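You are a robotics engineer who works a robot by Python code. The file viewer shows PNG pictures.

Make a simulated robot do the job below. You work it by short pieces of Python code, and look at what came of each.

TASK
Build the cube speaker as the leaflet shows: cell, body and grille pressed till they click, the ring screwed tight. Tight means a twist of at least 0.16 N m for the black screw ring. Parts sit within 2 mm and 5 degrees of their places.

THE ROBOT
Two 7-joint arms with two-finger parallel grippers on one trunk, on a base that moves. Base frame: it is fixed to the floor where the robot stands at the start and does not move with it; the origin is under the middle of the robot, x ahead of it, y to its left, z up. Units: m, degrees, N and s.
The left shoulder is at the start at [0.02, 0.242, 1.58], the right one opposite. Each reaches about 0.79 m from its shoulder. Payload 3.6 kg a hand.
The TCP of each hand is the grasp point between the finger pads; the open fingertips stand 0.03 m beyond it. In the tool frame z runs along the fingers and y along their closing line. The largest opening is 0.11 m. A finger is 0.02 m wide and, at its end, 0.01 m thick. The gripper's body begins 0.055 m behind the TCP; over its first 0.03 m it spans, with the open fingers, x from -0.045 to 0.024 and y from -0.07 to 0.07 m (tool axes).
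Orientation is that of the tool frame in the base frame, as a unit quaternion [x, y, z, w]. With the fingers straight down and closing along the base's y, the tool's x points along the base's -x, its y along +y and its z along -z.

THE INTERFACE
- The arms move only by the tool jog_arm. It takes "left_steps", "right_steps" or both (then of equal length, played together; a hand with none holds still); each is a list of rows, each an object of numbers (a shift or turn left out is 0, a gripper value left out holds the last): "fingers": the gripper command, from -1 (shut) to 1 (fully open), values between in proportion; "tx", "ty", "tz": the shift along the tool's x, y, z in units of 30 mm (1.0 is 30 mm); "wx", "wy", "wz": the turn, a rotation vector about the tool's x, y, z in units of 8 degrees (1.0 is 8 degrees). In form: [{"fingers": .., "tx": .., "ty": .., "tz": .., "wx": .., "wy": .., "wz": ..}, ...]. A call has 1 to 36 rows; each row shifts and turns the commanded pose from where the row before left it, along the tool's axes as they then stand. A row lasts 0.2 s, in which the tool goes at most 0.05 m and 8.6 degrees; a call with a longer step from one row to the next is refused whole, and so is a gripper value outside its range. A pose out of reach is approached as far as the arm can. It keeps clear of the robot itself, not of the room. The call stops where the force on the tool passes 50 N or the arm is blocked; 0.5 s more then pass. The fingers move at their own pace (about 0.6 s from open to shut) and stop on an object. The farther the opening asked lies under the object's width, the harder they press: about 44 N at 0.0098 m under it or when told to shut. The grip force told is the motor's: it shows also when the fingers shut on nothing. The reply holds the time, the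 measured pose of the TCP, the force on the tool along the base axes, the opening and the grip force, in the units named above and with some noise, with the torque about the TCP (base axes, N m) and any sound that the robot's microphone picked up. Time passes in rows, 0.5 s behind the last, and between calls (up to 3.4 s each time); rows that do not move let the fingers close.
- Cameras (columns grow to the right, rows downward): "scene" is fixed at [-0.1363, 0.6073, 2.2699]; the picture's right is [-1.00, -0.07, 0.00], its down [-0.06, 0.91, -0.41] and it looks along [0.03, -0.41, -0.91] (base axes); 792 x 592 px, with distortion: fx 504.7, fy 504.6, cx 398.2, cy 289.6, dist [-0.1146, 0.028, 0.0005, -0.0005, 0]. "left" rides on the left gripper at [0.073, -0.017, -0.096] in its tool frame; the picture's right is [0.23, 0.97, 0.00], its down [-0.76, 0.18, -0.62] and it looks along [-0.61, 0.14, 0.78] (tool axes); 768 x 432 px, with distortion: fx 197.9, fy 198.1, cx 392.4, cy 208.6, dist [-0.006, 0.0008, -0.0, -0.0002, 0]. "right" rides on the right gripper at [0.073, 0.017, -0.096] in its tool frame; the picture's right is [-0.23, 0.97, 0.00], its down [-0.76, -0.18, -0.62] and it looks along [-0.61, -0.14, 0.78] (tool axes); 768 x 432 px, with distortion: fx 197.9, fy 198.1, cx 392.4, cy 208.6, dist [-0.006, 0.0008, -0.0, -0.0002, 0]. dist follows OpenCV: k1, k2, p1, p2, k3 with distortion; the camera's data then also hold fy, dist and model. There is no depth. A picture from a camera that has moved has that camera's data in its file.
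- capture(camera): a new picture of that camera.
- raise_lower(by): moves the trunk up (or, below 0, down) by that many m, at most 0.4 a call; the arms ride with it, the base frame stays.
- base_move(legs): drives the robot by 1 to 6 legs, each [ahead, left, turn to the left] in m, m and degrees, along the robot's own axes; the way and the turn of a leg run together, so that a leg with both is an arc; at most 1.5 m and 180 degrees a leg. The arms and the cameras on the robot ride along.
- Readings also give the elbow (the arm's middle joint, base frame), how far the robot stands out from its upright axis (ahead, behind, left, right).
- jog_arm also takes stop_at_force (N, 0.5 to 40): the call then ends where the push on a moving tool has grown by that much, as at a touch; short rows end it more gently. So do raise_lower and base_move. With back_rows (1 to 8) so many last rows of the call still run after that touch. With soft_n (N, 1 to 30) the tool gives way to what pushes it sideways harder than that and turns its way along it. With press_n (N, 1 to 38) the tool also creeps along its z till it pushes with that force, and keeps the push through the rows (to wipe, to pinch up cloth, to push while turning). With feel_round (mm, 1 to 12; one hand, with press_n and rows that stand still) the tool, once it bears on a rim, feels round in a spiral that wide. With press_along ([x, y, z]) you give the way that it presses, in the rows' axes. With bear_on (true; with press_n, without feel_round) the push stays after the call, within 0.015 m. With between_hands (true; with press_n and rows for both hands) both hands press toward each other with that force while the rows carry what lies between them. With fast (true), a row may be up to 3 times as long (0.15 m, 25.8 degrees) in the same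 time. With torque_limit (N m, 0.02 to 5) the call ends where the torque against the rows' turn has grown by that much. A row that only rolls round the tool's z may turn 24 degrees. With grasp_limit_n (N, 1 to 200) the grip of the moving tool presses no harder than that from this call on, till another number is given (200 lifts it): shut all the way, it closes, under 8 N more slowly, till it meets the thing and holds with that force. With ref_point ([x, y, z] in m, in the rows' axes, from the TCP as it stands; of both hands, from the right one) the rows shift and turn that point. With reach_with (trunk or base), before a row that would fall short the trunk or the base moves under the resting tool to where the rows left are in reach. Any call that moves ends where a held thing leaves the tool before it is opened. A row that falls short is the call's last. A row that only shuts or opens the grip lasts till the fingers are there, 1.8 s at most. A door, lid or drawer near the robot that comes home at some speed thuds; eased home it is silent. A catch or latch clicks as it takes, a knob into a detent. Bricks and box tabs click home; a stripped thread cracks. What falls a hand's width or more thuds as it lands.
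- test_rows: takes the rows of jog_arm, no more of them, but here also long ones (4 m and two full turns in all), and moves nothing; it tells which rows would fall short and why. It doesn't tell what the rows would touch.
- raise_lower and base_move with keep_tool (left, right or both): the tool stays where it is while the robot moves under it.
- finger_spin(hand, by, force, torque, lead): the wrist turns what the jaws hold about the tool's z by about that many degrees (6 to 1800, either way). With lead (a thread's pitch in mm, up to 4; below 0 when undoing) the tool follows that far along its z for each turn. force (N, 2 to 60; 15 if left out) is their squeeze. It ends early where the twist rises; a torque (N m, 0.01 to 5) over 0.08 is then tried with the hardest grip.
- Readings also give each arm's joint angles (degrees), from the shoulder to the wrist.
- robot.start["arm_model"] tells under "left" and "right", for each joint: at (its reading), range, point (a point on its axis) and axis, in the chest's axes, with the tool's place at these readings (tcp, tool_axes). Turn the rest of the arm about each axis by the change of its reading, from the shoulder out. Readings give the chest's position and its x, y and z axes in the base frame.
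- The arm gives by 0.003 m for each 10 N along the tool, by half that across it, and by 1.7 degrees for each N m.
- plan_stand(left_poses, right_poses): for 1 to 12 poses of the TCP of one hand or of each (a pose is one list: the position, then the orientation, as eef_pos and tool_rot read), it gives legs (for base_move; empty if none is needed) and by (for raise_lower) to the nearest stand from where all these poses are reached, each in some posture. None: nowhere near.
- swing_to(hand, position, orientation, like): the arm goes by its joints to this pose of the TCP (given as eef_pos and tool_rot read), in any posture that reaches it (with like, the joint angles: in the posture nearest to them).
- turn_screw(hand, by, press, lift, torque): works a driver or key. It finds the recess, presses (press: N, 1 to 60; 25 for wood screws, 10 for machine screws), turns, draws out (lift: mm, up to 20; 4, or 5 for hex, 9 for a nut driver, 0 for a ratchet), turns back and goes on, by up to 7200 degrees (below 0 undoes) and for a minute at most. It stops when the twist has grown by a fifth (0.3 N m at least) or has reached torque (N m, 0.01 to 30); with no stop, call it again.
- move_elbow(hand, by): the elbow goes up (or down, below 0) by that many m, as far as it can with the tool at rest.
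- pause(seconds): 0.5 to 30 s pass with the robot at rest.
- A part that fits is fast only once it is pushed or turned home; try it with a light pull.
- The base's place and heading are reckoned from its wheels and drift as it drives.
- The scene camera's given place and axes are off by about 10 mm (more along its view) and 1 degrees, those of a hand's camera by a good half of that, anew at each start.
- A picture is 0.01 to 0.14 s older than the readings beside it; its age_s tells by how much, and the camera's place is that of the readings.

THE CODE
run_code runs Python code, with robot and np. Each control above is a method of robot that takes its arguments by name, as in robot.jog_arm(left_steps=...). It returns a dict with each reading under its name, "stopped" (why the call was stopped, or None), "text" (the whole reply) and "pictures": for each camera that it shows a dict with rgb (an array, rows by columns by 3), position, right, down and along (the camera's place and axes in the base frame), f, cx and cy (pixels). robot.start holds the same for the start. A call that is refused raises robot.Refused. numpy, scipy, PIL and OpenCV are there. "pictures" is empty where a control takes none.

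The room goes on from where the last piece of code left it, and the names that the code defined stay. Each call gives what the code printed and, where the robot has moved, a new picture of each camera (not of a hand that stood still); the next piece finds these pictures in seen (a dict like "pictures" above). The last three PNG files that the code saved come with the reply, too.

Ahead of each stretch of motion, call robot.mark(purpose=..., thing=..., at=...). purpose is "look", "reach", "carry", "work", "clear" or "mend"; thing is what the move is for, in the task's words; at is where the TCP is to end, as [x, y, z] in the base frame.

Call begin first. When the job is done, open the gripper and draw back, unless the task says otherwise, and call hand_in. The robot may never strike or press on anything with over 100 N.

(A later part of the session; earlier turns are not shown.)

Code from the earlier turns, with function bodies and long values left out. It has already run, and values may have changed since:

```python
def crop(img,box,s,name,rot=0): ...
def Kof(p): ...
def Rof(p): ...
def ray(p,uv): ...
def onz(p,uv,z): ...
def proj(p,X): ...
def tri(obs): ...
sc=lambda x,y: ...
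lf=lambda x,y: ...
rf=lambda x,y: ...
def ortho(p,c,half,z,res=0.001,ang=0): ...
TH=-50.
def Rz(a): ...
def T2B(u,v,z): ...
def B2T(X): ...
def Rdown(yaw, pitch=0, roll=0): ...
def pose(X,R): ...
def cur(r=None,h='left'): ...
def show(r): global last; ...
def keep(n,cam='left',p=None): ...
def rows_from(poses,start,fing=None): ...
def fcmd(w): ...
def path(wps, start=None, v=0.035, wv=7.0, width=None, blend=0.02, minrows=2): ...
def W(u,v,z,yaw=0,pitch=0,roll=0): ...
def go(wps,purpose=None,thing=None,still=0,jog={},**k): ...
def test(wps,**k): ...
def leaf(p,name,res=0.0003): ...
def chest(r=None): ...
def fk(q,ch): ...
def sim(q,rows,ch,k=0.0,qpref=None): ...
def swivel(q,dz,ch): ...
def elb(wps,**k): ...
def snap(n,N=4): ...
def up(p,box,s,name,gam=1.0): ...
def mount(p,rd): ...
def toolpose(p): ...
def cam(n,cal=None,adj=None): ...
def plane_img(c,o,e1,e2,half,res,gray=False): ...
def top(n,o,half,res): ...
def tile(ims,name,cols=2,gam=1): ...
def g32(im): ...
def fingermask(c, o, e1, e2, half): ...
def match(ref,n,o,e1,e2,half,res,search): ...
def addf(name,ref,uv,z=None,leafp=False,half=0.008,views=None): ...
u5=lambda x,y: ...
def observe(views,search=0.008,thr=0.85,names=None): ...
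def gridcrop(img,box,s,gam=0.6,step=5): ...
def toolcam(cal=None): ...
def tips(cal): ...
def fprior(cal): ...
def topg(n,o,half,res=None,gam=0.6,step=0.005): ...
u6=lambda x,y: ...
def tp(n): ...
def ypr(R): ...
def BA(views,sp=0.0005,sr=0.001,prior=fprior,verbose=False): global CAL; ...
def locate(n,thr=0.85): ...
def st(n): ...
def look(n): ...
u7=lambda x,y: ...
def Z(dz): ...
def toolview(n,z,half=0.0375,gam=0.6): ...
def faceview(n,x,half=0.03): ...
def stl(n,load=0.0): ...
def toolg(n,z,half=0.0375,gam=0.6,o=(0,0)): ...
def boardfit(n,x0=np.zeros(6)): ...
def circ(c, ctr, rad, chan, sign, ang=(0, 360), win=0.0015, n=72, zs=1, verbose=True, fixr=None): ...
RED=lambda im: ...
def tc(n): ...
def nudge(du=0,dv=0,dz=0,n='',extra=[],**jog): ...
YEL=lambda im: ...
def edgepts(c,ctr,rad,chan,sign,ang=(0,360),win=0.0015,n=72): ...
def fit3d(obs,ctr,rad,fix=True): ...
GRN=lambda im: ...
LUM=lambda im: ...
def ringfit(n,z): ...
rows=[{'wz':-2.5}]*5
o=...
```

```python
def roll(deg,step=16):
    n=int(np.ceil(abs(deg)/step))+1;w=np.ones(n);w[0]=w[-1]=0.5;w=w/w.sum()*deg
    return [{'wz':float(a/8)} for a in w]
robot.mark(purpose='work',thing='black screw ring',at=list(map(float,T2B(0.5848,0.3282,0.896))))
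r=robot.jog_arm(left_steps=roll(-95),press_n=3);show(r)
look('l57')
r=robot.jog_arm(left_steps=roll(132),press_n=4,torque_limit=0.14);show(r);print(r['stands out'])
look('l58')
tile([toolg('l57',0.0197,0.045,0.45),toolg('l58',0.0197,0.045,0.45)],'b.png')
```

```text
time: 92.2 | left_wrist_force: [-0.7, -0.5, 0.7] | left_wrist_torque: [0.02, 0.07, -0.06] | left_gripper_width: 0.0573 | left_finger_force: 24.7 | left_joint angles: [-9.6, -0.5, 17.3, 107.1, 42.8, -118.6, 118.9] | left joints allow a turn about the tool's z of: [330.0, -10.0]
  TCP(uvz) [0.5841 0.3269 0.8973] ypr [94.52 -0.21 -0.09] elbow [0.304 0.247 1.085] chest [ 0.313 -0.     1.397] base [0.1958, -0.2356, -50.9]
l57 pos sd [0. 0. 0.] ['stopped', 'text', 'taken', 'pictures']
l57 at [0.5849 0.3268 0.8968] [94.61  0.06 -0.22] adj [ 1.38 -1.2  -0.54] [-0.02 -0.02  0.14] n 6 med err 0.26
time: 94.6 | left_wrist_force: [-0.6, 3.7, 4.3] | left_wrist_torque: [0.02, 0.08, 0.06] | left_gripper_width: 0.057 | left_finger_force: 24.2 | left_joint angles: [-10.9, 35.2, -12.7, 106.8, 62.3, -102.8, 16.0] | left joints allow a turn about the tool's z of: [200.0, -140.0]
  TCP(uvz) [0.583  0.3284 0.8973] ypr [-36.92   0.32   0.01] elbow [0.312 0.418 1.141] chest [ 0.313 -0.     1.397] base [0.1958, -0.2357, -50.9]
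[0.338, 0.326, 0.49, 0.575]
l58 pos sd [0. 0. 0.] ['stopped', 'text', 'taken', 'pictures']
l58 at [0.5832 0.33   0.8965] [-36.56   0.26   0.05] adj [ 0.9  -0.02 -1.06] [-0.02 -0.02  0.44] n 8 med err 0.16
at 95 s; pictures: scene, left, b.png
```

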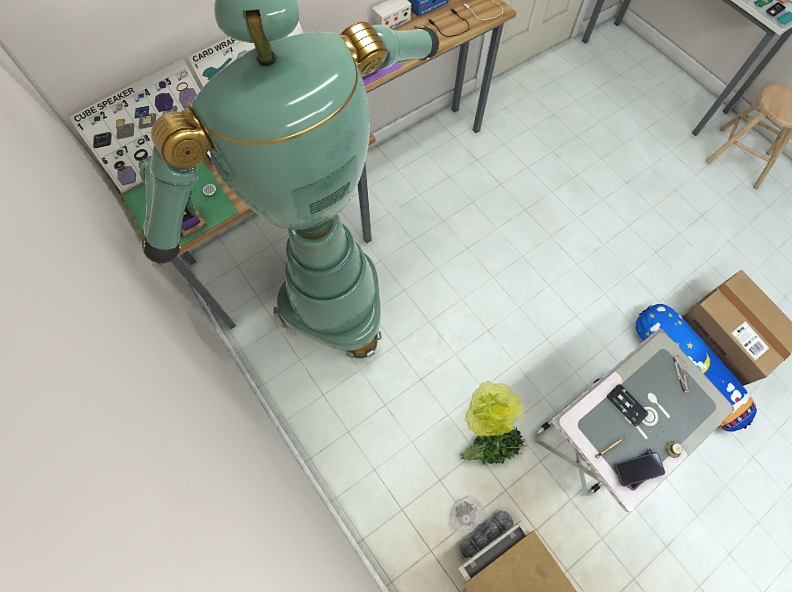

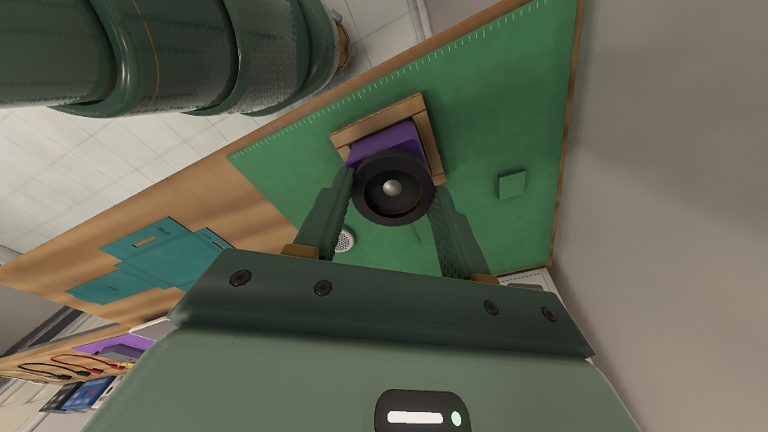

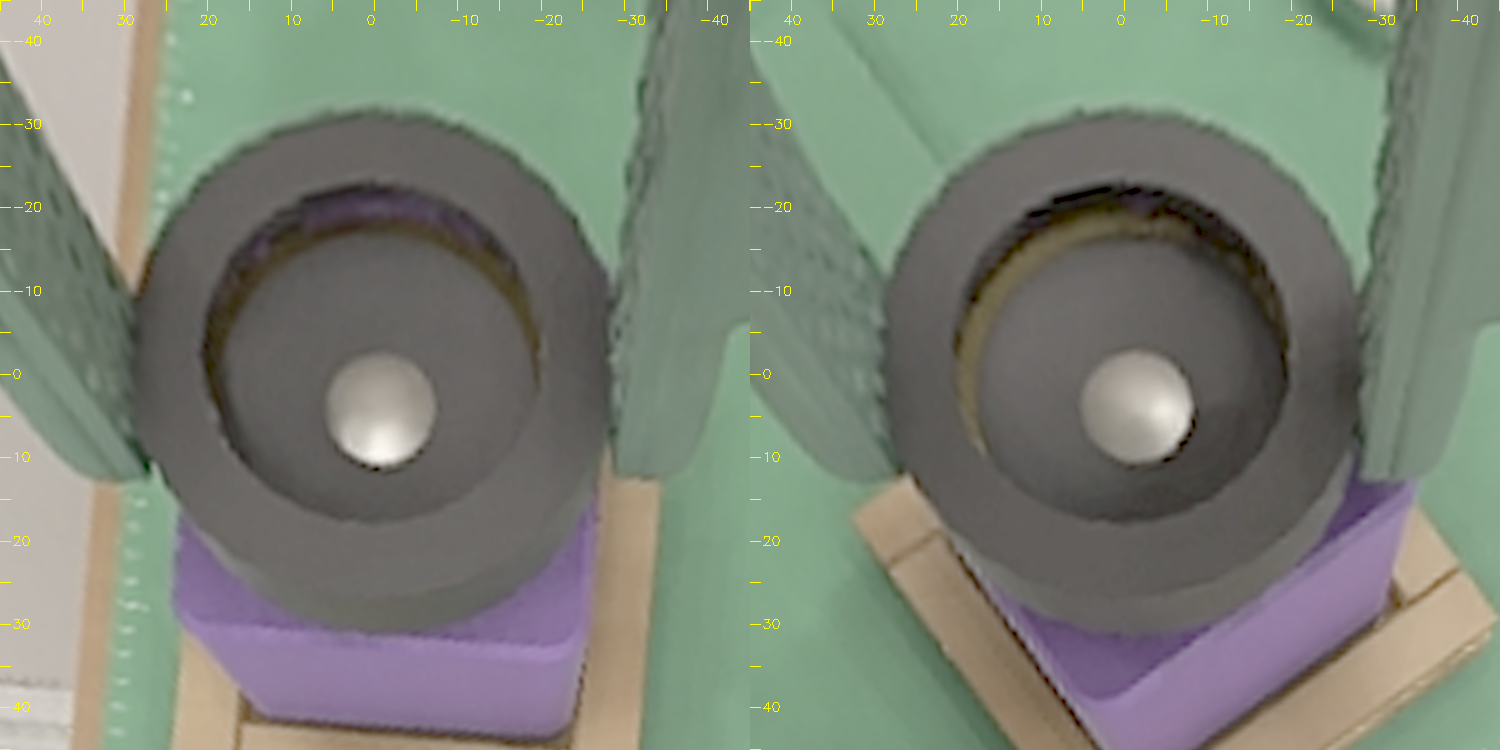

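```python
def shiftrow(du,dv,dz,R):
    t=R.T@np.array([du,dv,dz])/0.03;return dict(tx=float(t[0]),ty=float(t[1]),tz=float(t[2]))
def ringpos(n):
    X,R=tp(n);c=tc(n)
    a,ra=circ(c,(-0.001,0,0.0195),0.0292,GRN,1,ang=(120,240),win=0.004,verbose=False,fixr=0.0293)
    return a,R@a+X
def regrip(n,du,dv,yaw=90,dz=None):
    X,R=tp(n);F=B2T(last['left_wrist_force'])
    row=shiftrow(du,dv,0.00035*max(F[2],0) if dz is None else dz,R);row['fingers']=fcmd(0.067)
    back=ypr(R)[0]-yaw
    return robot.jog_arm(left_steps=[row]+roll(back,22)+[{'fingers':-1.0}],grasp_limit_n=25)
print(ringpos('l56'),ringpos('l57'),ringpos('l58'))
r=regrip('l58',0.0005,0.0012);show(r)
look('l59');print(ringpos('l59'))
r=robot.jog_arm(left_steps=roll(120,18),press_n=4,torque_limit=0.14);show(r);print(r['stands out'])
look('l60');print(ringpos('l60'))
tile([toolg('l59',0.0197,0.045,0.45),toolg('l60',0.0197,0.045,0.45)],'b.png')
```

```text
(array([-0.0004,  0.0002,  0.0195]), array([0.5844, 0.3284, 0.8779])) (array([-0.0025,  0.0003,  0.0195]), array([0.5844, 0.3293, 0.8773])) (array([-0.0026,  0.0004,  0.0195]), array([0.5855, 0.3289, 0.877 ]))
time: 97.6 | left_wrist_force: [0.4, 0.0, 0.5] | left_wrist_torque: [-0.02, 0.05, 0.0] | left_gripper_width: 0.0572 | left_finger_force: 26.4 | left_joint angles: [-10.3, 2.1, 15.3, 106.6, 44.7, -117.8, 116.0] | left joints allow a turn about the tool's z of: [330.0, -20.0]
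  TCP(uvz) [0.5847 0.3287 0.8957] ypr [89.37  0.    0.  ] elbow [0.302 0.261 1.083] chest [ 0.313 -0.     1.397] base [0.1958, -0.2356, -50.9]
l59 pos sd [0. 0. 0.] ['stopped', 'text', 'taken', 'pictures']
l59 at [0.5851 0.328  0.8951] [89.49  0.11 -0.17] adj [ 2.1  -1.52 -0.87] [-0.03 -0.02  0.15] n 7 med err 0.18
(array([-0.0025,  0.0005,  0.0195]), array([0.5847, 0.3305, 0.8756]))
time: 99.7 | left_wrist_force: [0.1, 0.2, 4.3] | left_wrist_torque: [0.0, 0.0, 0.01] | left_gripper_width: 0.0572 | left_finger_force: 26.4 | left_joint angles: [-11.2, 34.6, -12.1, 106.5, 61.6, -102.1, 21.3] | left joints allow a turn about the tool's z of: [210.0, -140.0]
  TCP(uvz) [0.585  0.3283 0.8945] ypr [-30.67  -0.24  -0.1 ] elbow [0.312 0.416 1.137] chest [ 0.313 -0.     1.397] base [0.1958, -0.2357, -50.9]
[0.339, 0.326, 0.487, 0.575]
l60 pos sd [0. 0. 0.] ['stopped', 'text', 'taken', 'pictures']
l60 at [0.5839 0.3296 0.8947] [-30.74  -0.15  -0.01] adj [ 1.63  0.59 -0.31] [ 0.   -0.01 -0.02] n 6 med err 0.1
(array([-0.0023,  0.0004,  0.0195]), array([0.5862, 0.3287, 0.8752]))
at 100 s; pictures: scene, left, b.png
```

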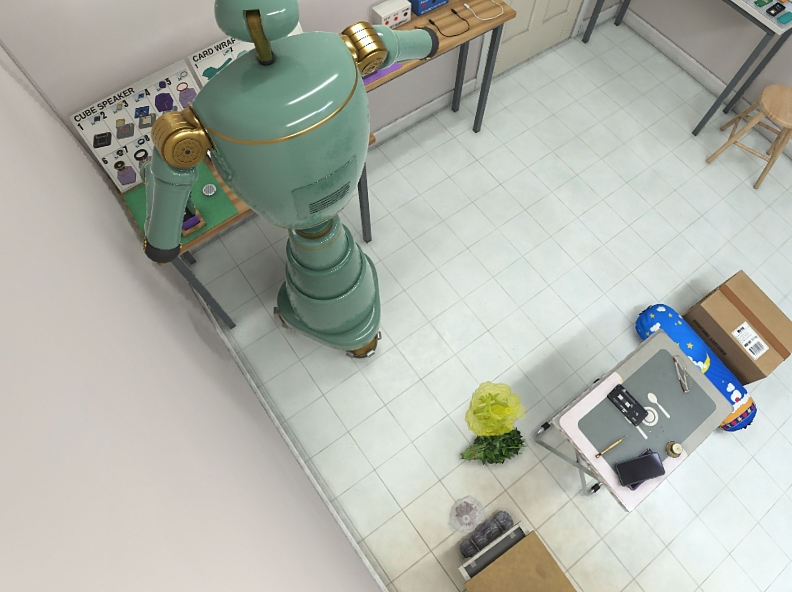

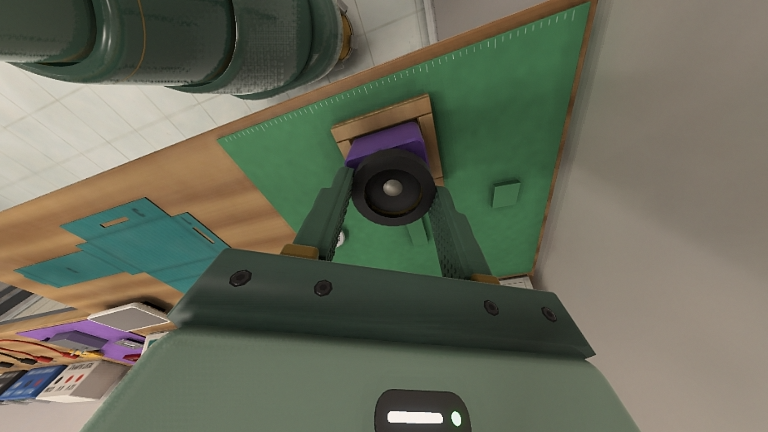

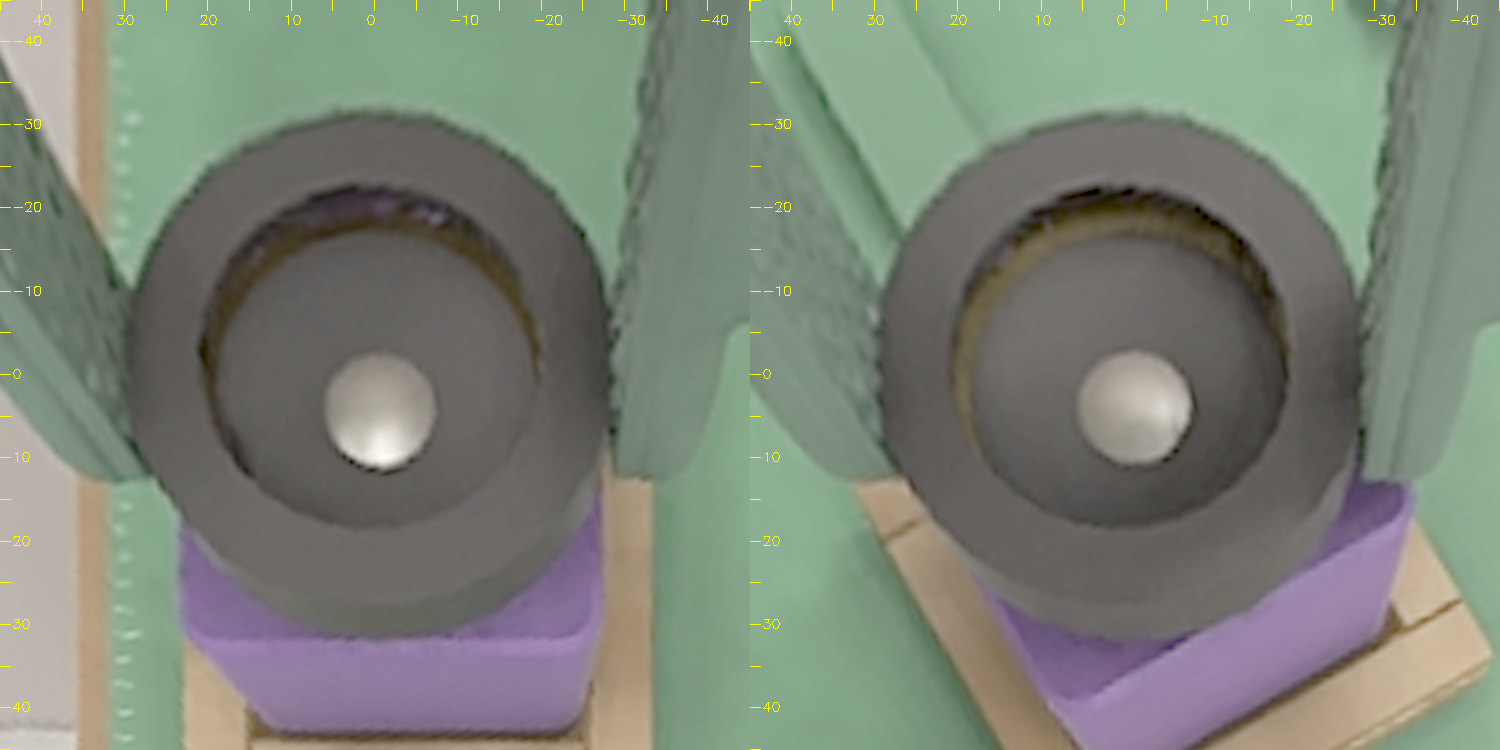

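```python
def ringz(n,ctr=(0.585,0.3286)):
    c=cam(n);X,R=tp(n);yaw=ypr(R)[0]
    cap,rc=circ(c,(ctr[0],ctr[1],0.8675),0.0072,LUM,-1,win=0.003,verbose=False)
    cap,rc=circ(c,cap,rc,LUM,-1,win=0.001,verbose=False)
    f=np.array([np.cos(np.radians(yaw)),np.sin(np.radians(yaw)),0]);o=[]
    for z in(0.874,0.877):
        a,_=circ(c,(cap[0],cap[1],z),0.0293,GRN,1,ang=(yaw-55,yaw+55),win=0.004,verbose=False,fixr=0.0293);o.append((a-cap)@f)
    z=0.874+0.003*o[0]/(o[0]-o[1]);print(n,'cap',(cap*1000).round(1),round(rc*1000,2),'ring top',round(z*1000,2),'tool z',round((X[2]-z)*1000,1));return z,cap
circ(cam('l51'),(0.585,0.3286,0.8675),0.0072,LUM,-1,win=0.003)
for n in('l56','l57','l58','l59','l60'): ringz(n)
```

```text
circle [584.71 328.45 867.5 ] r 6.95 n 72 med 0.01
l56 cap [584.3 328.4 867.5] 6.92 ring top 878.09 tool z 19.3
l57 cap [584.2 328.7 867.5] 6.94 ring top 877.93 tool z 18.9
l58 cap [584.6 329.  867.5] 6.99 ring top 877.62 tool z 18.9
l59 cap [584.6 328.7 867.5] 6.94 ring top 877.39 tool z 17.7
l60 cap [584.6 329.1 867.5] 6.99 ring top 876.85 tool z 17.8
at 100 s; pictures: none, as the robot has not moved
```

```python
k=61
for i in range(2):
    r=regrip('l%d'%(k-1),0.0004,0.0002,yaw=97,dz=0.0028 if i==0 else 0.002);show(r)
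    r=robot.jog_arm(left_steps=roll(128,18),press_n=4,torque_limit=0.12);show(r);print(r['stands out'])
    look('l%d'%k);z,cap=ringz('l%d'%k);k+=1
    if r['stopped'] or z<0.8752 or r['stands out'][2]>0.495: break
```

```text
time: 102.6 | left_wrist_force: [-0.6, 0.3, 0.1] | left_wrist_torque: [-0.02, 0.0, -0.03] | left_gripper_width: 0.0583 | left_finger_force: 21.5 | left_joint angles: [-9.6, 0.4, 16.7, 106.5, 43.3, -118.1, 122.1] | left joints allow a turn about the tool's z of: [340.0, -10.0]
  TCP(uvz) [0.5839 0.3288 0.8962] ypr [97.18  0.    0.  ] elbow [0.304 0.251 1.084] chest [ 0.313 -0.     1.397] base [0.1958, -0.2356, -50.9]
time: 104.9 | left_wrist_force: [-1.3, 0.6, 3.6] | left_wrist_torque: [-0.03, 0.22, 0.02] | left_gripper_width: 0.0583 | left_finger_force: 21.5 | left_joint angles: [-10.9, 34.9, -12.6, 106.3, 62.1, -102.1, 21.2] | left joints allow a turn about the tool's z of: [210.0, -140.0]
  TCP(uvz) [0.585  0.3284 0.8951] ypr [-30.99  -0.15  -0.17] elbow [0.315 0.414 1.136] chest [ 0.313 -0.001  1.397] base [0.1958, -0.2357, -50.9]
[0.339, 0.326, 0.489, 0.574]
l61 pos sd [0. 0. 0.] ['stopped', 'text', 'taken', 'pictures']
l61 at [0.5841 0.3289 0.8949] [-30.99  -0.02  -0.13] adj [-0.37  1.8   0.34] [-0.    0.01  0.05] n 6 med err 0.15
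l61 cap [585.4 328.7 867.5] 6.95 ring top 875.51 tool z 19.4
time: 108.0 | left_wrist_force: [-0.3, 1.1, 1.1] | left_wrist_torque: [0.02, -0.01, 0.02] | left_gripper_width: 0.0581 | left_finger_force: 26.3 | left_joint angles: [-9.8, 1.1, 16.2, 106.3, 44.0, -118.0, 122.5] | left joints allow a turn about the tool's z of: [340.0, -20.0]
  TCP(uvz) [0.5847 0.3288 0.8952] ypr [97.03  0.15 -0.06] elbow [0.307 0.256 1.086] chest [ 0.313 -0.     1.398] base [0.1958, -0.2356, -50.9]
time: 110.3 | left_wrist_force: [-0.9, -0.2, 3.2] | left_wrist_torque: [0.03, 0.3, 0.04] | left_gripper_width: 0.0581 | left_finger_force: 25.5 | left_joint angles: [-10.8, 35.5, -13.1, 106.2, 62.2, -101.3, 21.3] | left joints allow a turn about the tool's z of: [210.0, -150.0]
  TCP(uvz) [0.5832 0.3282 0.8947] ypr [-31.08  -0.31  -0.19] elbow [0.313 0.415 1.138] chest [ 0.313 -0.     1.398] base [0.1958, -0.2356, -50.9]
[0.339, 0.326, 0.492, 0.574]
l62 pos sd [0. 0. 0.] ['stopped', 'text', 'taken', 'pictures']
l62 at [0.5837 0.3294 0.8947] [-30.88  -0.14  -0.22] adj [0.9  0.1  0.65] [-0.   -0.    0.18] n 6 med err 0.16
l62 cap [585.3 328.9 867.5] 6.97 ring top 874.84 tool z 19.9
at 110 s; pictures: scene
```

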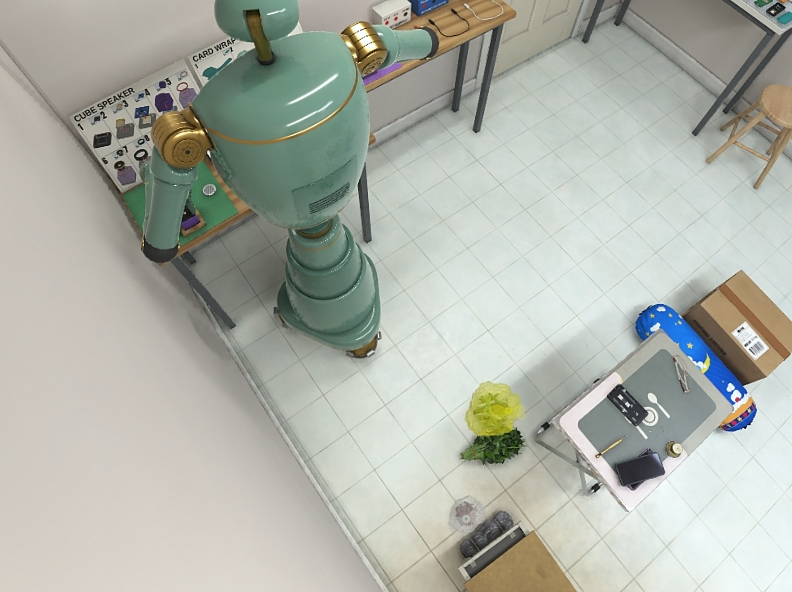

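```python
def rollback(n,du,dv,dz,yaw=92):
    X,R=tp(n);row=shiftrow(du,dv,dz,R);row['fingers']=fcmd(0.067)
    return robot.jog_arm(left_steps=[row]+roll(ypr(R)[0]-yaw,22),grasp_limit_n=200)
r=rollback('l62',0.0006,0.0,0.0015);show(r)
look('l63');ringz('l63')
r=robot.finger_spin(hand='left',by=120,force=15,torque=0.22,lead=2.2);show(r);print(r['stands out'])
look('l64');ringz('l64')
tile([toolg('l63',0.0197,0.045,0.45),toolg('l64',0.0197,0.045,0.45)],'b.png')
```

```text
time: 112.2 | left_wrist_force: [0.2, -0.1, 1.2] | left_wrist_torque: [-0.01, -0.01, -0.02] | left_gripper_width: 0.0669 | left_finger_force: 0.2 | left_joint angles: [-10.2, 3.5, 14.3, 106.1, 46.0, -117.6, 120.0] | left joints allow a turn about the tool's z of: [330.0, -20.0]
  TCP(uvz) [0.586  0.3292 0.8956] ypr [92.2   0.15 -0.07] elbow [0.304 0.269 1.088] chest [ 0.313 -0.     1.397] base [0.1958, -0.2356, -50.9]
l63 pos sd [0. 0. 0.] ['stopped', 'text', 'taken', 'pictures']
l63 at [0.5866 0.3284 0.8948] [92.09  0.25 -0.1 ] adj [ 1.75 -0.2  -1.  ] [-0.03 -0.02 -0.  ] n 7 med err 0.23
l63 cap [585.5 328.7 867.5] 6.93 ring top 875.1 tool z 19.7
time: 119.0 | left_wrist_force: [-1.3, 1.1, -0.4] | left_mean force: [0.21, 0.06, -0.33] | left_wrist_torque: [0.03, 0.01, 0.0] | left_gripper_width: 0.0727 | left_finger_force: 0.1 | left_joint angles: [-12.0, 31.9, -9.6, 106.7, 60.5, -103.9, 22.1] | fingers rolled: 120.0 | strokes: 2
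  TCP(uvz) [0.5838 0.3275 0.8954] ypr [-28.3   -0.34   0.13] elbow [0.308 0.403 1.13 ] chest [ 0.313 -0.     1.397] base [0.1958, -0.2356, -50.9]
[0.339, 0.326, 0.474, 0.574]
l64 pos sd [0. 0. 0.] ['stopped', 'text', 'taken', 'pictures']
l64 at [0.5834 0.3292 0.8952] [-28.34  -0.26   0.15] adj [-1.39  1.72  0.24] [0.01 0.   0.01] n 8 med err 0.15
l64 cap [584.7 329.4 867.5] 6.98 ring top 874.42 tool z 20.8
at 119 s; pictures: scene, left, b.png
```

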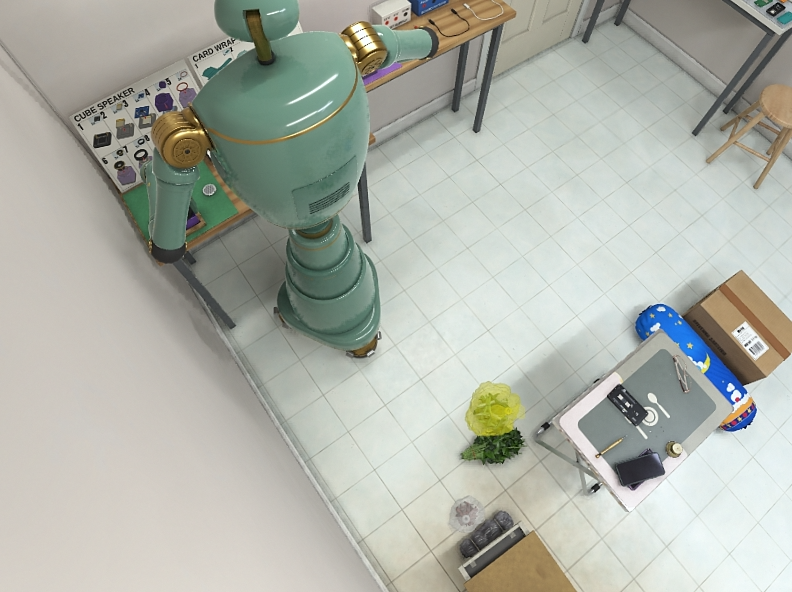

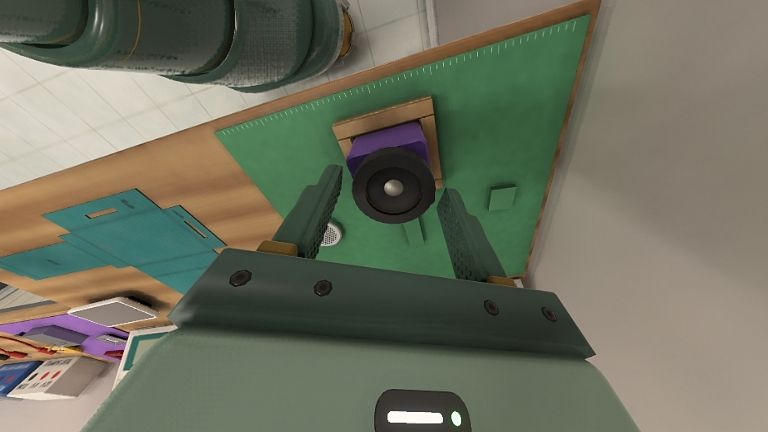

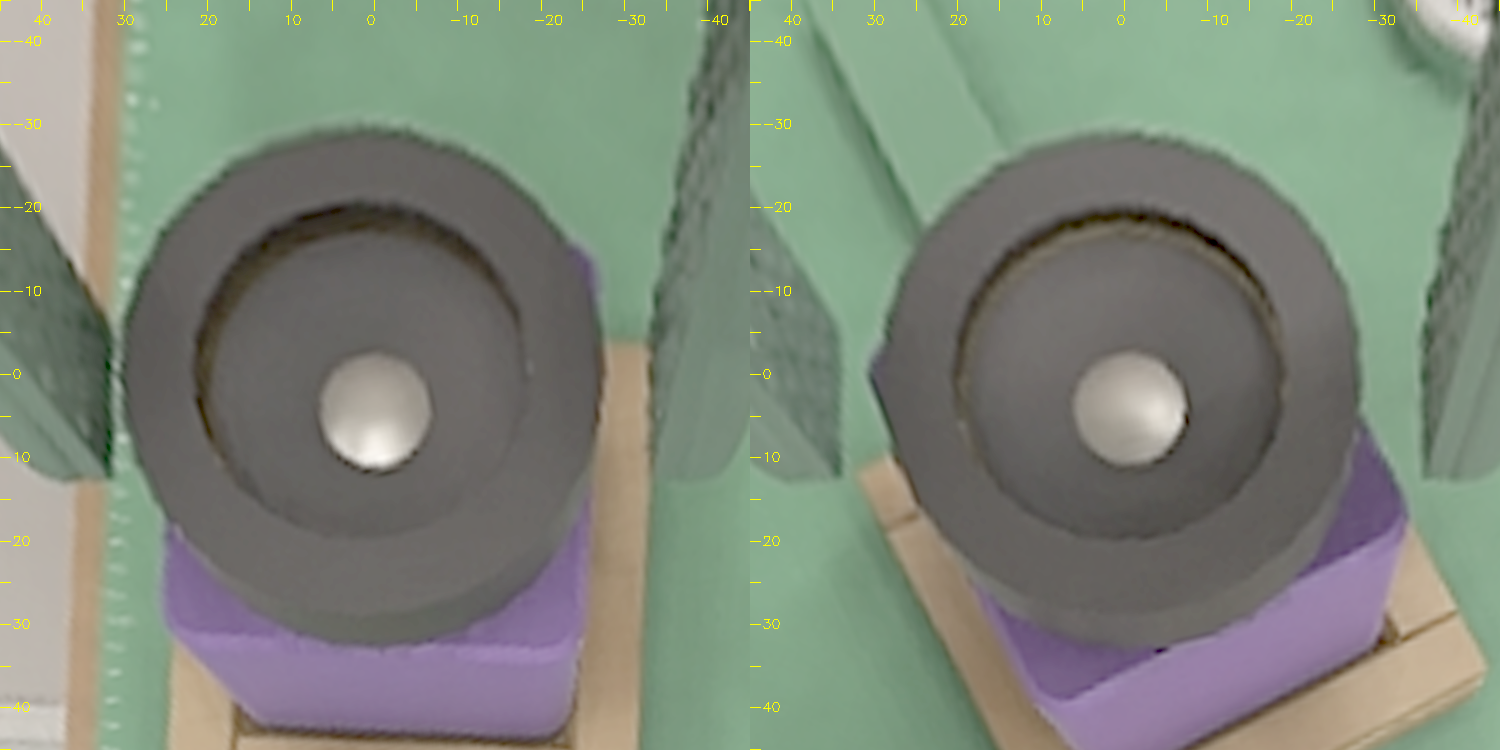

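```python
k=65
for i in range(3):
    r=rollback('l%d'%(k-1),0.0,0.0,-0.001 if i==0 else -0.0004);show(r)
    r=robot.finger_spin(hand='left',by=120,force=15,torque=0.22,lead=2.2);show(r);print(r['stands out'])
    look('l%d'%k);z,cap=ringz('l%d'%k);k+=1
    if r['stopped'] or abs(r.get('fingers rolled',0)-120)>3 or 'twist' in r['text'] or r['stands out'][2]>0.495: break
print(r['text'])
tile([toolg('l64',0.0197,0.045,0.45),toolg('l%d'%(k-1),0.0197,0.045,0.45)],'b.png')
```

```text
time: 121.0 | left_wrist_force: [0.5, 0.0, 0.1] | left_wrist_torque: [0.02, 0.01, 0.01] | left_gripper_width: 0.0668 | left_finger_force: 0.1 | left_joint angles: [-9.2, -1.7, 18.5, 106.3, 41.3, -117.5, 114.7] | left joints allow a turn about the tool's z of: [330.0, -10.0]
  TCP(uvz) [0.5842 0.3287 0.8935] ypr [92.56  0.04 -0.11] elbow [0.308 0.245 1.084] chest [ 0.314 -0.     1.398] base [0.1958, -0.2356, -50.9]
time: 131.9 | left_wrist_force: [3.4, 0.9, 0.7] | left_wrist_torque: [0.1, -0.16, 0.03] | left_gripper_width: 0.0571 | left_finger_force: 11.6 | left_joint angles: [-6.9, 43.7, -23.5, 106.0, 63.8, -94.8, 93.0] | the left forearm leant on something, up to 34 N | stops so far: 1 | stopped: the arm was blocked; the commanded pose is now the measured one | fingers rolled: 50.0 | strokes: 2
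  TCP(uvz) [0.5837 0.3253 0.8928] ypr [34.94 -0.08  0.24] elbow [0.333 0.45  1.16 ] chest [ 0.314 -0.003  1.397] base [0.1957, -0.2357, -50.9]
[0.338, 0.326, 0.525, 0.576]
l65 pos sd [0. 0. 0.] ['stopped', 'text', 'taken', 'pictures']
l65 at [0.5841 0.3259 0.8934] [35.52 -0.01  0.26] adj [ 0.99 -0.66  0.73] [-0.18 -0.03  0.61] n 10 med err 0.16
l65 cap [586.  327.8 867.5] 7.03 ring top 874.43 tool z 18.9
time: 131.9
left_eef_pos: [0.6244, -0.238, 0.8928]
left_tool_rot: [0.131, 0.991, 0.002, 0.001]
left_wrist_force: [3.4, 0.9, 0.7]
left_wrist_torque: [0.1, -0.16, 0.03]
left_gripper_width: 0.0571
left_finger_force: 11.6
left_joint angles: [-6.9, 43.7, -23.5, 106.0, 63.8, -94.8, 93.0]
left_elbow: [0.5588, 0.034, 1.1598]
right_eef_pos: [0.1433, -0.6412, 0.9432]
right_tool_rot: [0.431, 0.902, 0.001, 0.0]
right_wrist_force: [-0.2, -0.4, 0.1]
right_wrist_torque: [0.0, 0.0, 0.03]
right_gripper_width: 0.11
right_finger_force: 0.0
right_joint angles: [22.9, 60.4, -62.1, 115.4, 72.5, -86.7, 78.6]
right_elbow: [-0.1265, -0.6312, 1.236]
the left forearm leant on something, up to 34 N
trunk travel left (down, up): [-0.51, 0.253]
robot x, y, heading: [0.1957, -0.2357, -50.9]
stands out: [0.338, 0.326, 0.525, 0.576]
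chest position: [0.2, -0.2423, 1.3967]
chest axes: [[0.6286, -0.7773, -0.0243], [0.7776, 0.6288, 0.0014], [0.0142, -0.0198, 0.9997]]
stops so far: 1
stopped: the arm was blocked; the commanded pose is now the measured one
fingers rolled: 50.0
strokes: 2
at 132 s; pictures: scene, left, b.png
```

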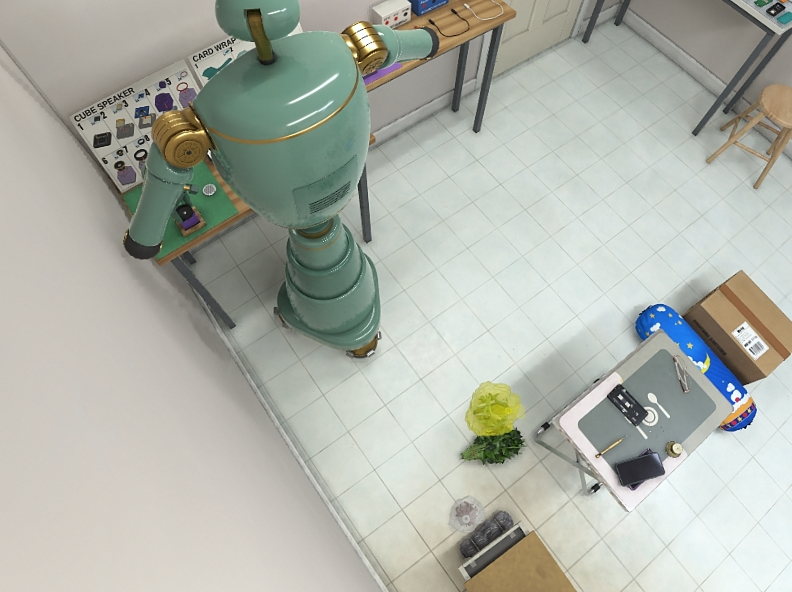

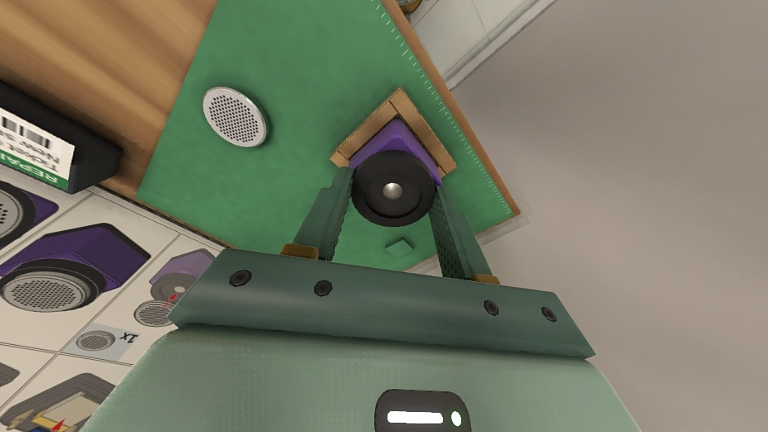

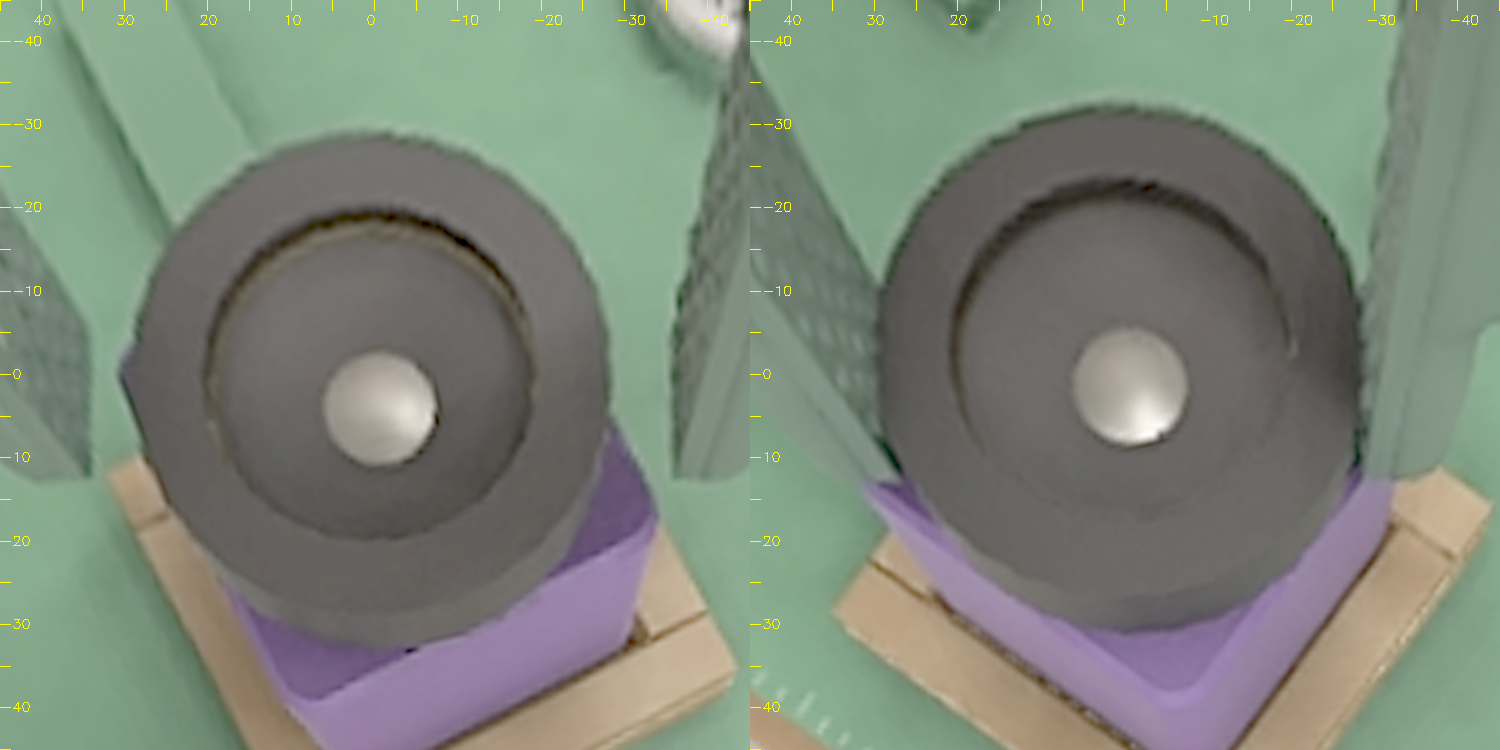

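```python
robot.mark(purpose='mend',thing='black screw ring',at=list(map(float,T2B(0.585,0.3286,0.8935))))
r=robot.jog_arm(left_steps=[{'fingers':fcmd(0.070)}]);show(r)
q=swivel(last['left_joint angles'],-0.052,chest());print(q.round(0),B2T(fk(q,chest())[2][3]))
r=robot.move_elbow(hand='left',by=-0.052);show(r);print(r['stands out'])
look('l66');ringz('l66')
tile([toolg('l66',0.0197,0.045,0.45),topg('l66',(0.585,0.329,0.8603),0.045)],'b.png')
```

```text
time: 132.5 | left_wrist_force: [-1.1, 0.1, -0.4] | left_mean force: [0.71, 0.62, -0.22] | left_wrist_torque: [-0.02, 0.05, 0.0] | left_gripper_width: 0.0703 | left_finger_force: 0.1 | left_joint angles: [-6.8, 43.6, -23.6, 106.0, 63.7, -94.9, 93.0] | left joints allow a turn about the tool's z of: [280.0, -110.0] | the left forearm leant on something, up to 15 N | stops so far: 1
  TCP(uvz) [0.584  0.3261 0.893 ] ypr [34.83 -0.18  0.37] elbow [0.333 0.45  1.16 ] chest [ 0.314 -0.002  1.397] base [0.1958, -0.2356, -50.9]
[ -13.   22.   -2.  106.   56. -110.   79.] [0.299  0.3586 1.1098]
time: 133.6 | left_wrist_force: [-0.7, -0.3, -0.5] | left_wrist_torque: [-0.01, 0.0, -0.01] | left_gripper_width: 0.0703 | left_finger_force: 0.1 | left_joint angles: [-12.5, 24.1, -3.3, 106.2, 57.4, -109.2, 80.5] | the left forearm leant on something, up to 8 N | stops so far: 1
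  TCP(uvz) [0.5841 0.3272 0.8929] ypr [34.83  0.03  0.23] elbow [0.3   0.368 1.114] chest [0.314 0.    1.396] base [0.1958, -0.2356, -50.9]
[0.339, 0.326, 0.432, 0.575]
l66 pos sd [0. 0. 0.] ['stopped', 'text', 'taken', 'pictures']
l66 at [0.5838 0.3261 0.8928] [34.8   0.05  0.06] adj [ 1.19 -0.2   0.59] [-0.17 -0.03  0.03] n 10 med err 0.12
l66 cap [585.  328.7 867.5] 6.96 ring top 873.86 tool z 18.9
at 134 s; pictures: scene, left, b.png
```

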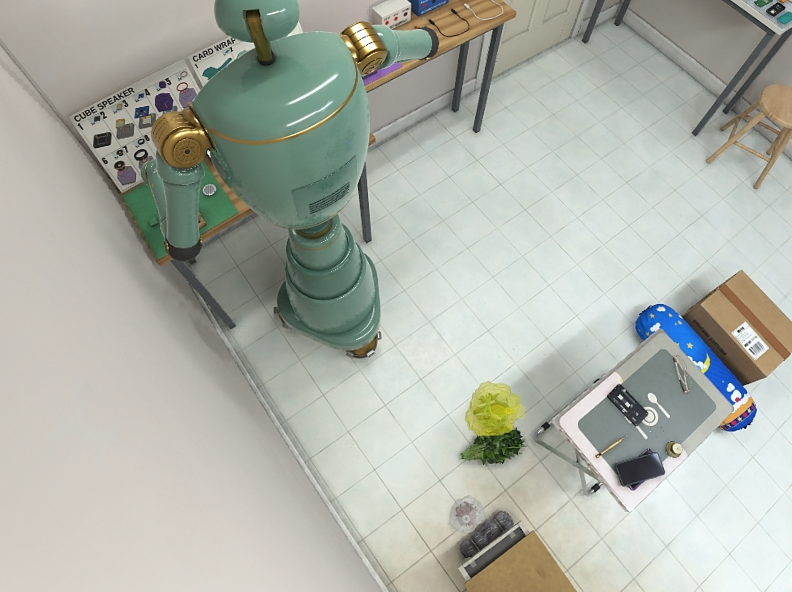

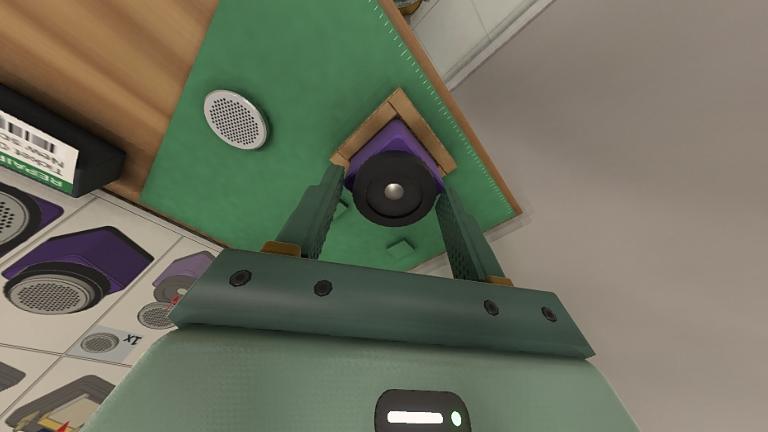

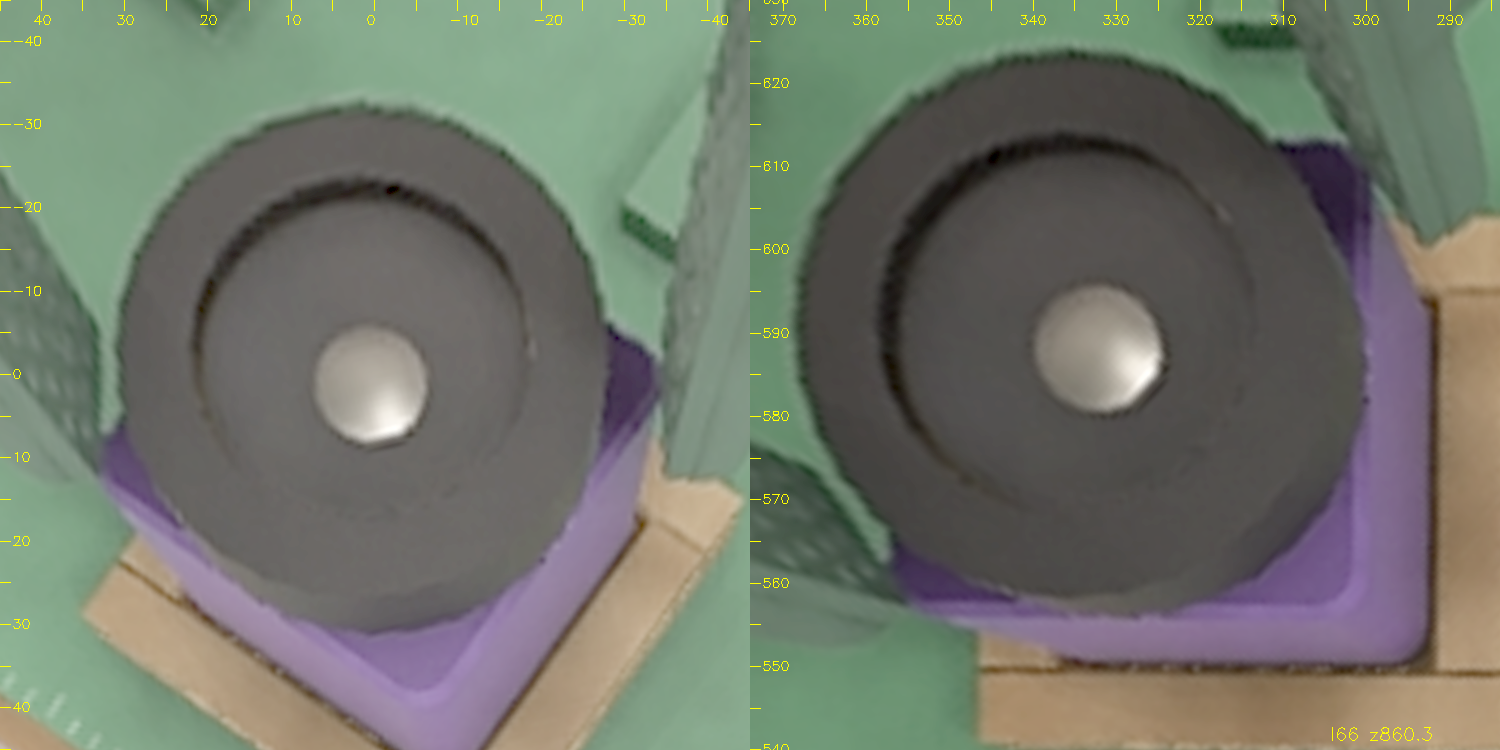

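```python
robot.mark(purpose='work',thing='black screw ring',at=list(map(float,T2B(0.585,0.3286,0.893))))
X,R=tp('l66')
rows=[shiftrow(0.001,0.0024,0.0002,R)]+roll(-45,20)
o=sim(last['left_joint angles'],rows+roll(80,6),chest());print([round(e[1],3) for q,e in o])
r=robot.jog_arm(left_steps=rows+[{'fingers':-1.0}],grasp_limit_n=15);show(r)
r=robot.jog_arm(left_steps=roll(78,6),press_n=2,torque_limit=0.12);show(r);print(r['stands out'])
look('l67');ringz('l67')
```

```text
[np.float64(0.37), np.float64(0.361), np.float64(0.342), np.float64(0.321), np.float64(0.311), np.float64(0.315), np.float64(0.323), np.float64(0.331), np.float64(0.339), np.float64(0.346), np.float64(0.354), np.float64(0.361), np.float64(0.368), np.float64(0.374), np.float64(0.381), np.float64(0.387), np.float64(0.392), np.float64(0.398), np.float64(0.403), np.float64(0.406)]
time: 136.4 | left_wrist_force: [-0.4, 0.3, 0.6] | left_wrist_torque: [0.05, 0.0, -0.02] | left_gripper_width: 0.0587 | left_finger_force: 12.3 | left_joint angles: [-11.8, 11.7, 7.2, 105.8, 51.0, -115.3, 115.9] | left joints allow a turn about the tool's z of: [320.0, -50.0] | stops so far: 1
  TCP(uvz) [0.5862 0.3294 0.8921] ypr [80.16 -0.09  0.33] elbow [0.297 0.31  1.091] chest [0.314 0.001 1.396] base [0.1958, -0.2356, -50.9]
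time: 137.8 | left_wrist_force: [-0.3, 0.8, 1.3] | left_wrist_torque: [-0.02, 0.02, -0.12] | left_gripper_width: 0.0587 | left_finger_force: 11.4 | left_joint angles: [-12.4, 16.3, 3.6, 105.8, 53.6, -113.0, 102.9] | left joints allow a turn about the tool's z of: [300.0, -70.0] | stops so far: 1 | stopped in row 5 (left hand): the torque grew by the amount asked; the commanded pose is now the measured one
  TCP(uvz) [0.5858 0.3298 0.8918] ypr [63.78 -0.13  0.1 ] elbow [0.295 0.333 1.097] chest [0.313 0.    1.396] base [0.1958, -0.2356, -50.9]
[0.339, 0.326, 0.393, 0.575]
l67 pos sd [0. 0. 0.] ['stopped', 'text', 'taken', 'pictures']
l67 at [0.5851 0.3287 0.8926] [63.76 -0.07  0.04] adj [ 0.99 -1.4   0.13] [-0.01 -0.01  0.03] n 5 med err 0.21
l67 cap [585.1 329.1 867.5] 6.97 ring top 873.89 tool z 18.7
at 138 s; pictures: scene, left
```

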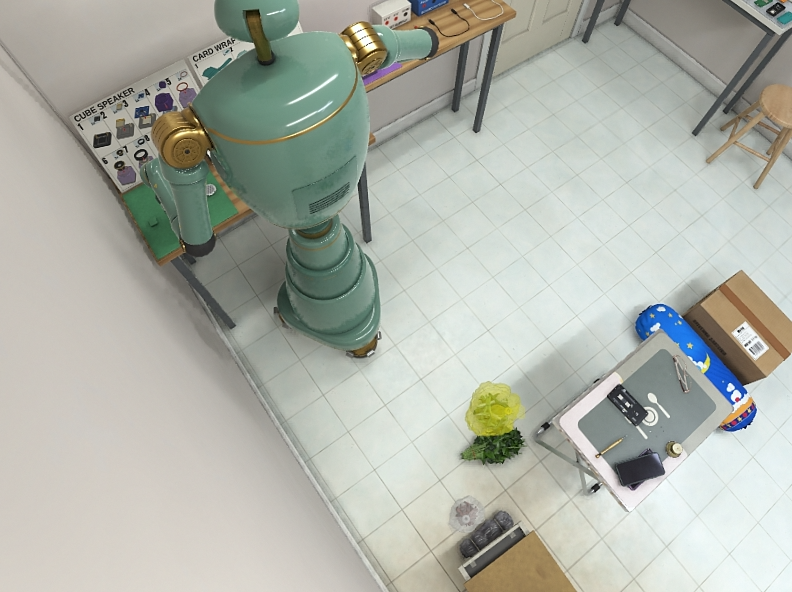

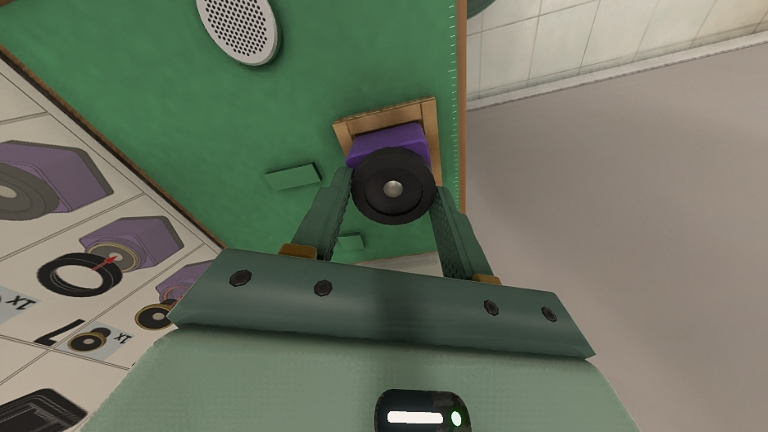

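```python
for i in range(8):
    r=robot.jog_arm(left_steps=[{'wz':1/8,'fingers':-1.0}]*3+[{'wz':0.0}],grasp_limit_n=30,torque_limit=0.42 if i==0 else 0.3)
    last=r;X,R=cur();print(i,r['left_wrist_torque'],r['left_wrist_force'],ypr(Rz(-TH)@R),r['left_finger_force'],r['stopped'],[l for l in r['text'].split('\n') if 'heard' in l or 'leant' in l])
    if r['stopped'] or r['left_wrist_torque'][2]>0.2: break
look('l68');ringz('l68')
tile([topg('l67',(0.585,0.329,0.8603),0.05),topg('l68',(0.585,0.329,0.8603),0.05)],'b.png')
```

```text
0 [-0.02, -0.07, 0.16] [0.6, 0.8, 2.0] [61.59 -0.23 -0.02] 29.3 None []
1 [0.0, 0.04, 0.17] [-1.1, 2.5, 1.5] [58.26 -0.34 -0.02] 29.0 None []
2 [0.03, 0.04, 0.25] [-0.6, 2.4, 2.8] [55.62 -0.11 -0.01] 29.0 None []
l68 pos sd [0. 0. 0.] ['stopped', 'text', 'taken', 'pictures']
l68 at [0.585  0.3285 0.8925] [55.73 -0.13 -0.04] adj [ 0.79 -2.   -0.54] [-0.03 -0.02  0.04] n 7 med err 0.11
l68 cap [585.  328.9 867.5] 6.96 ring top 873.82 tool z 18.7
at 141 s; pictures: scene, left, b.png
```

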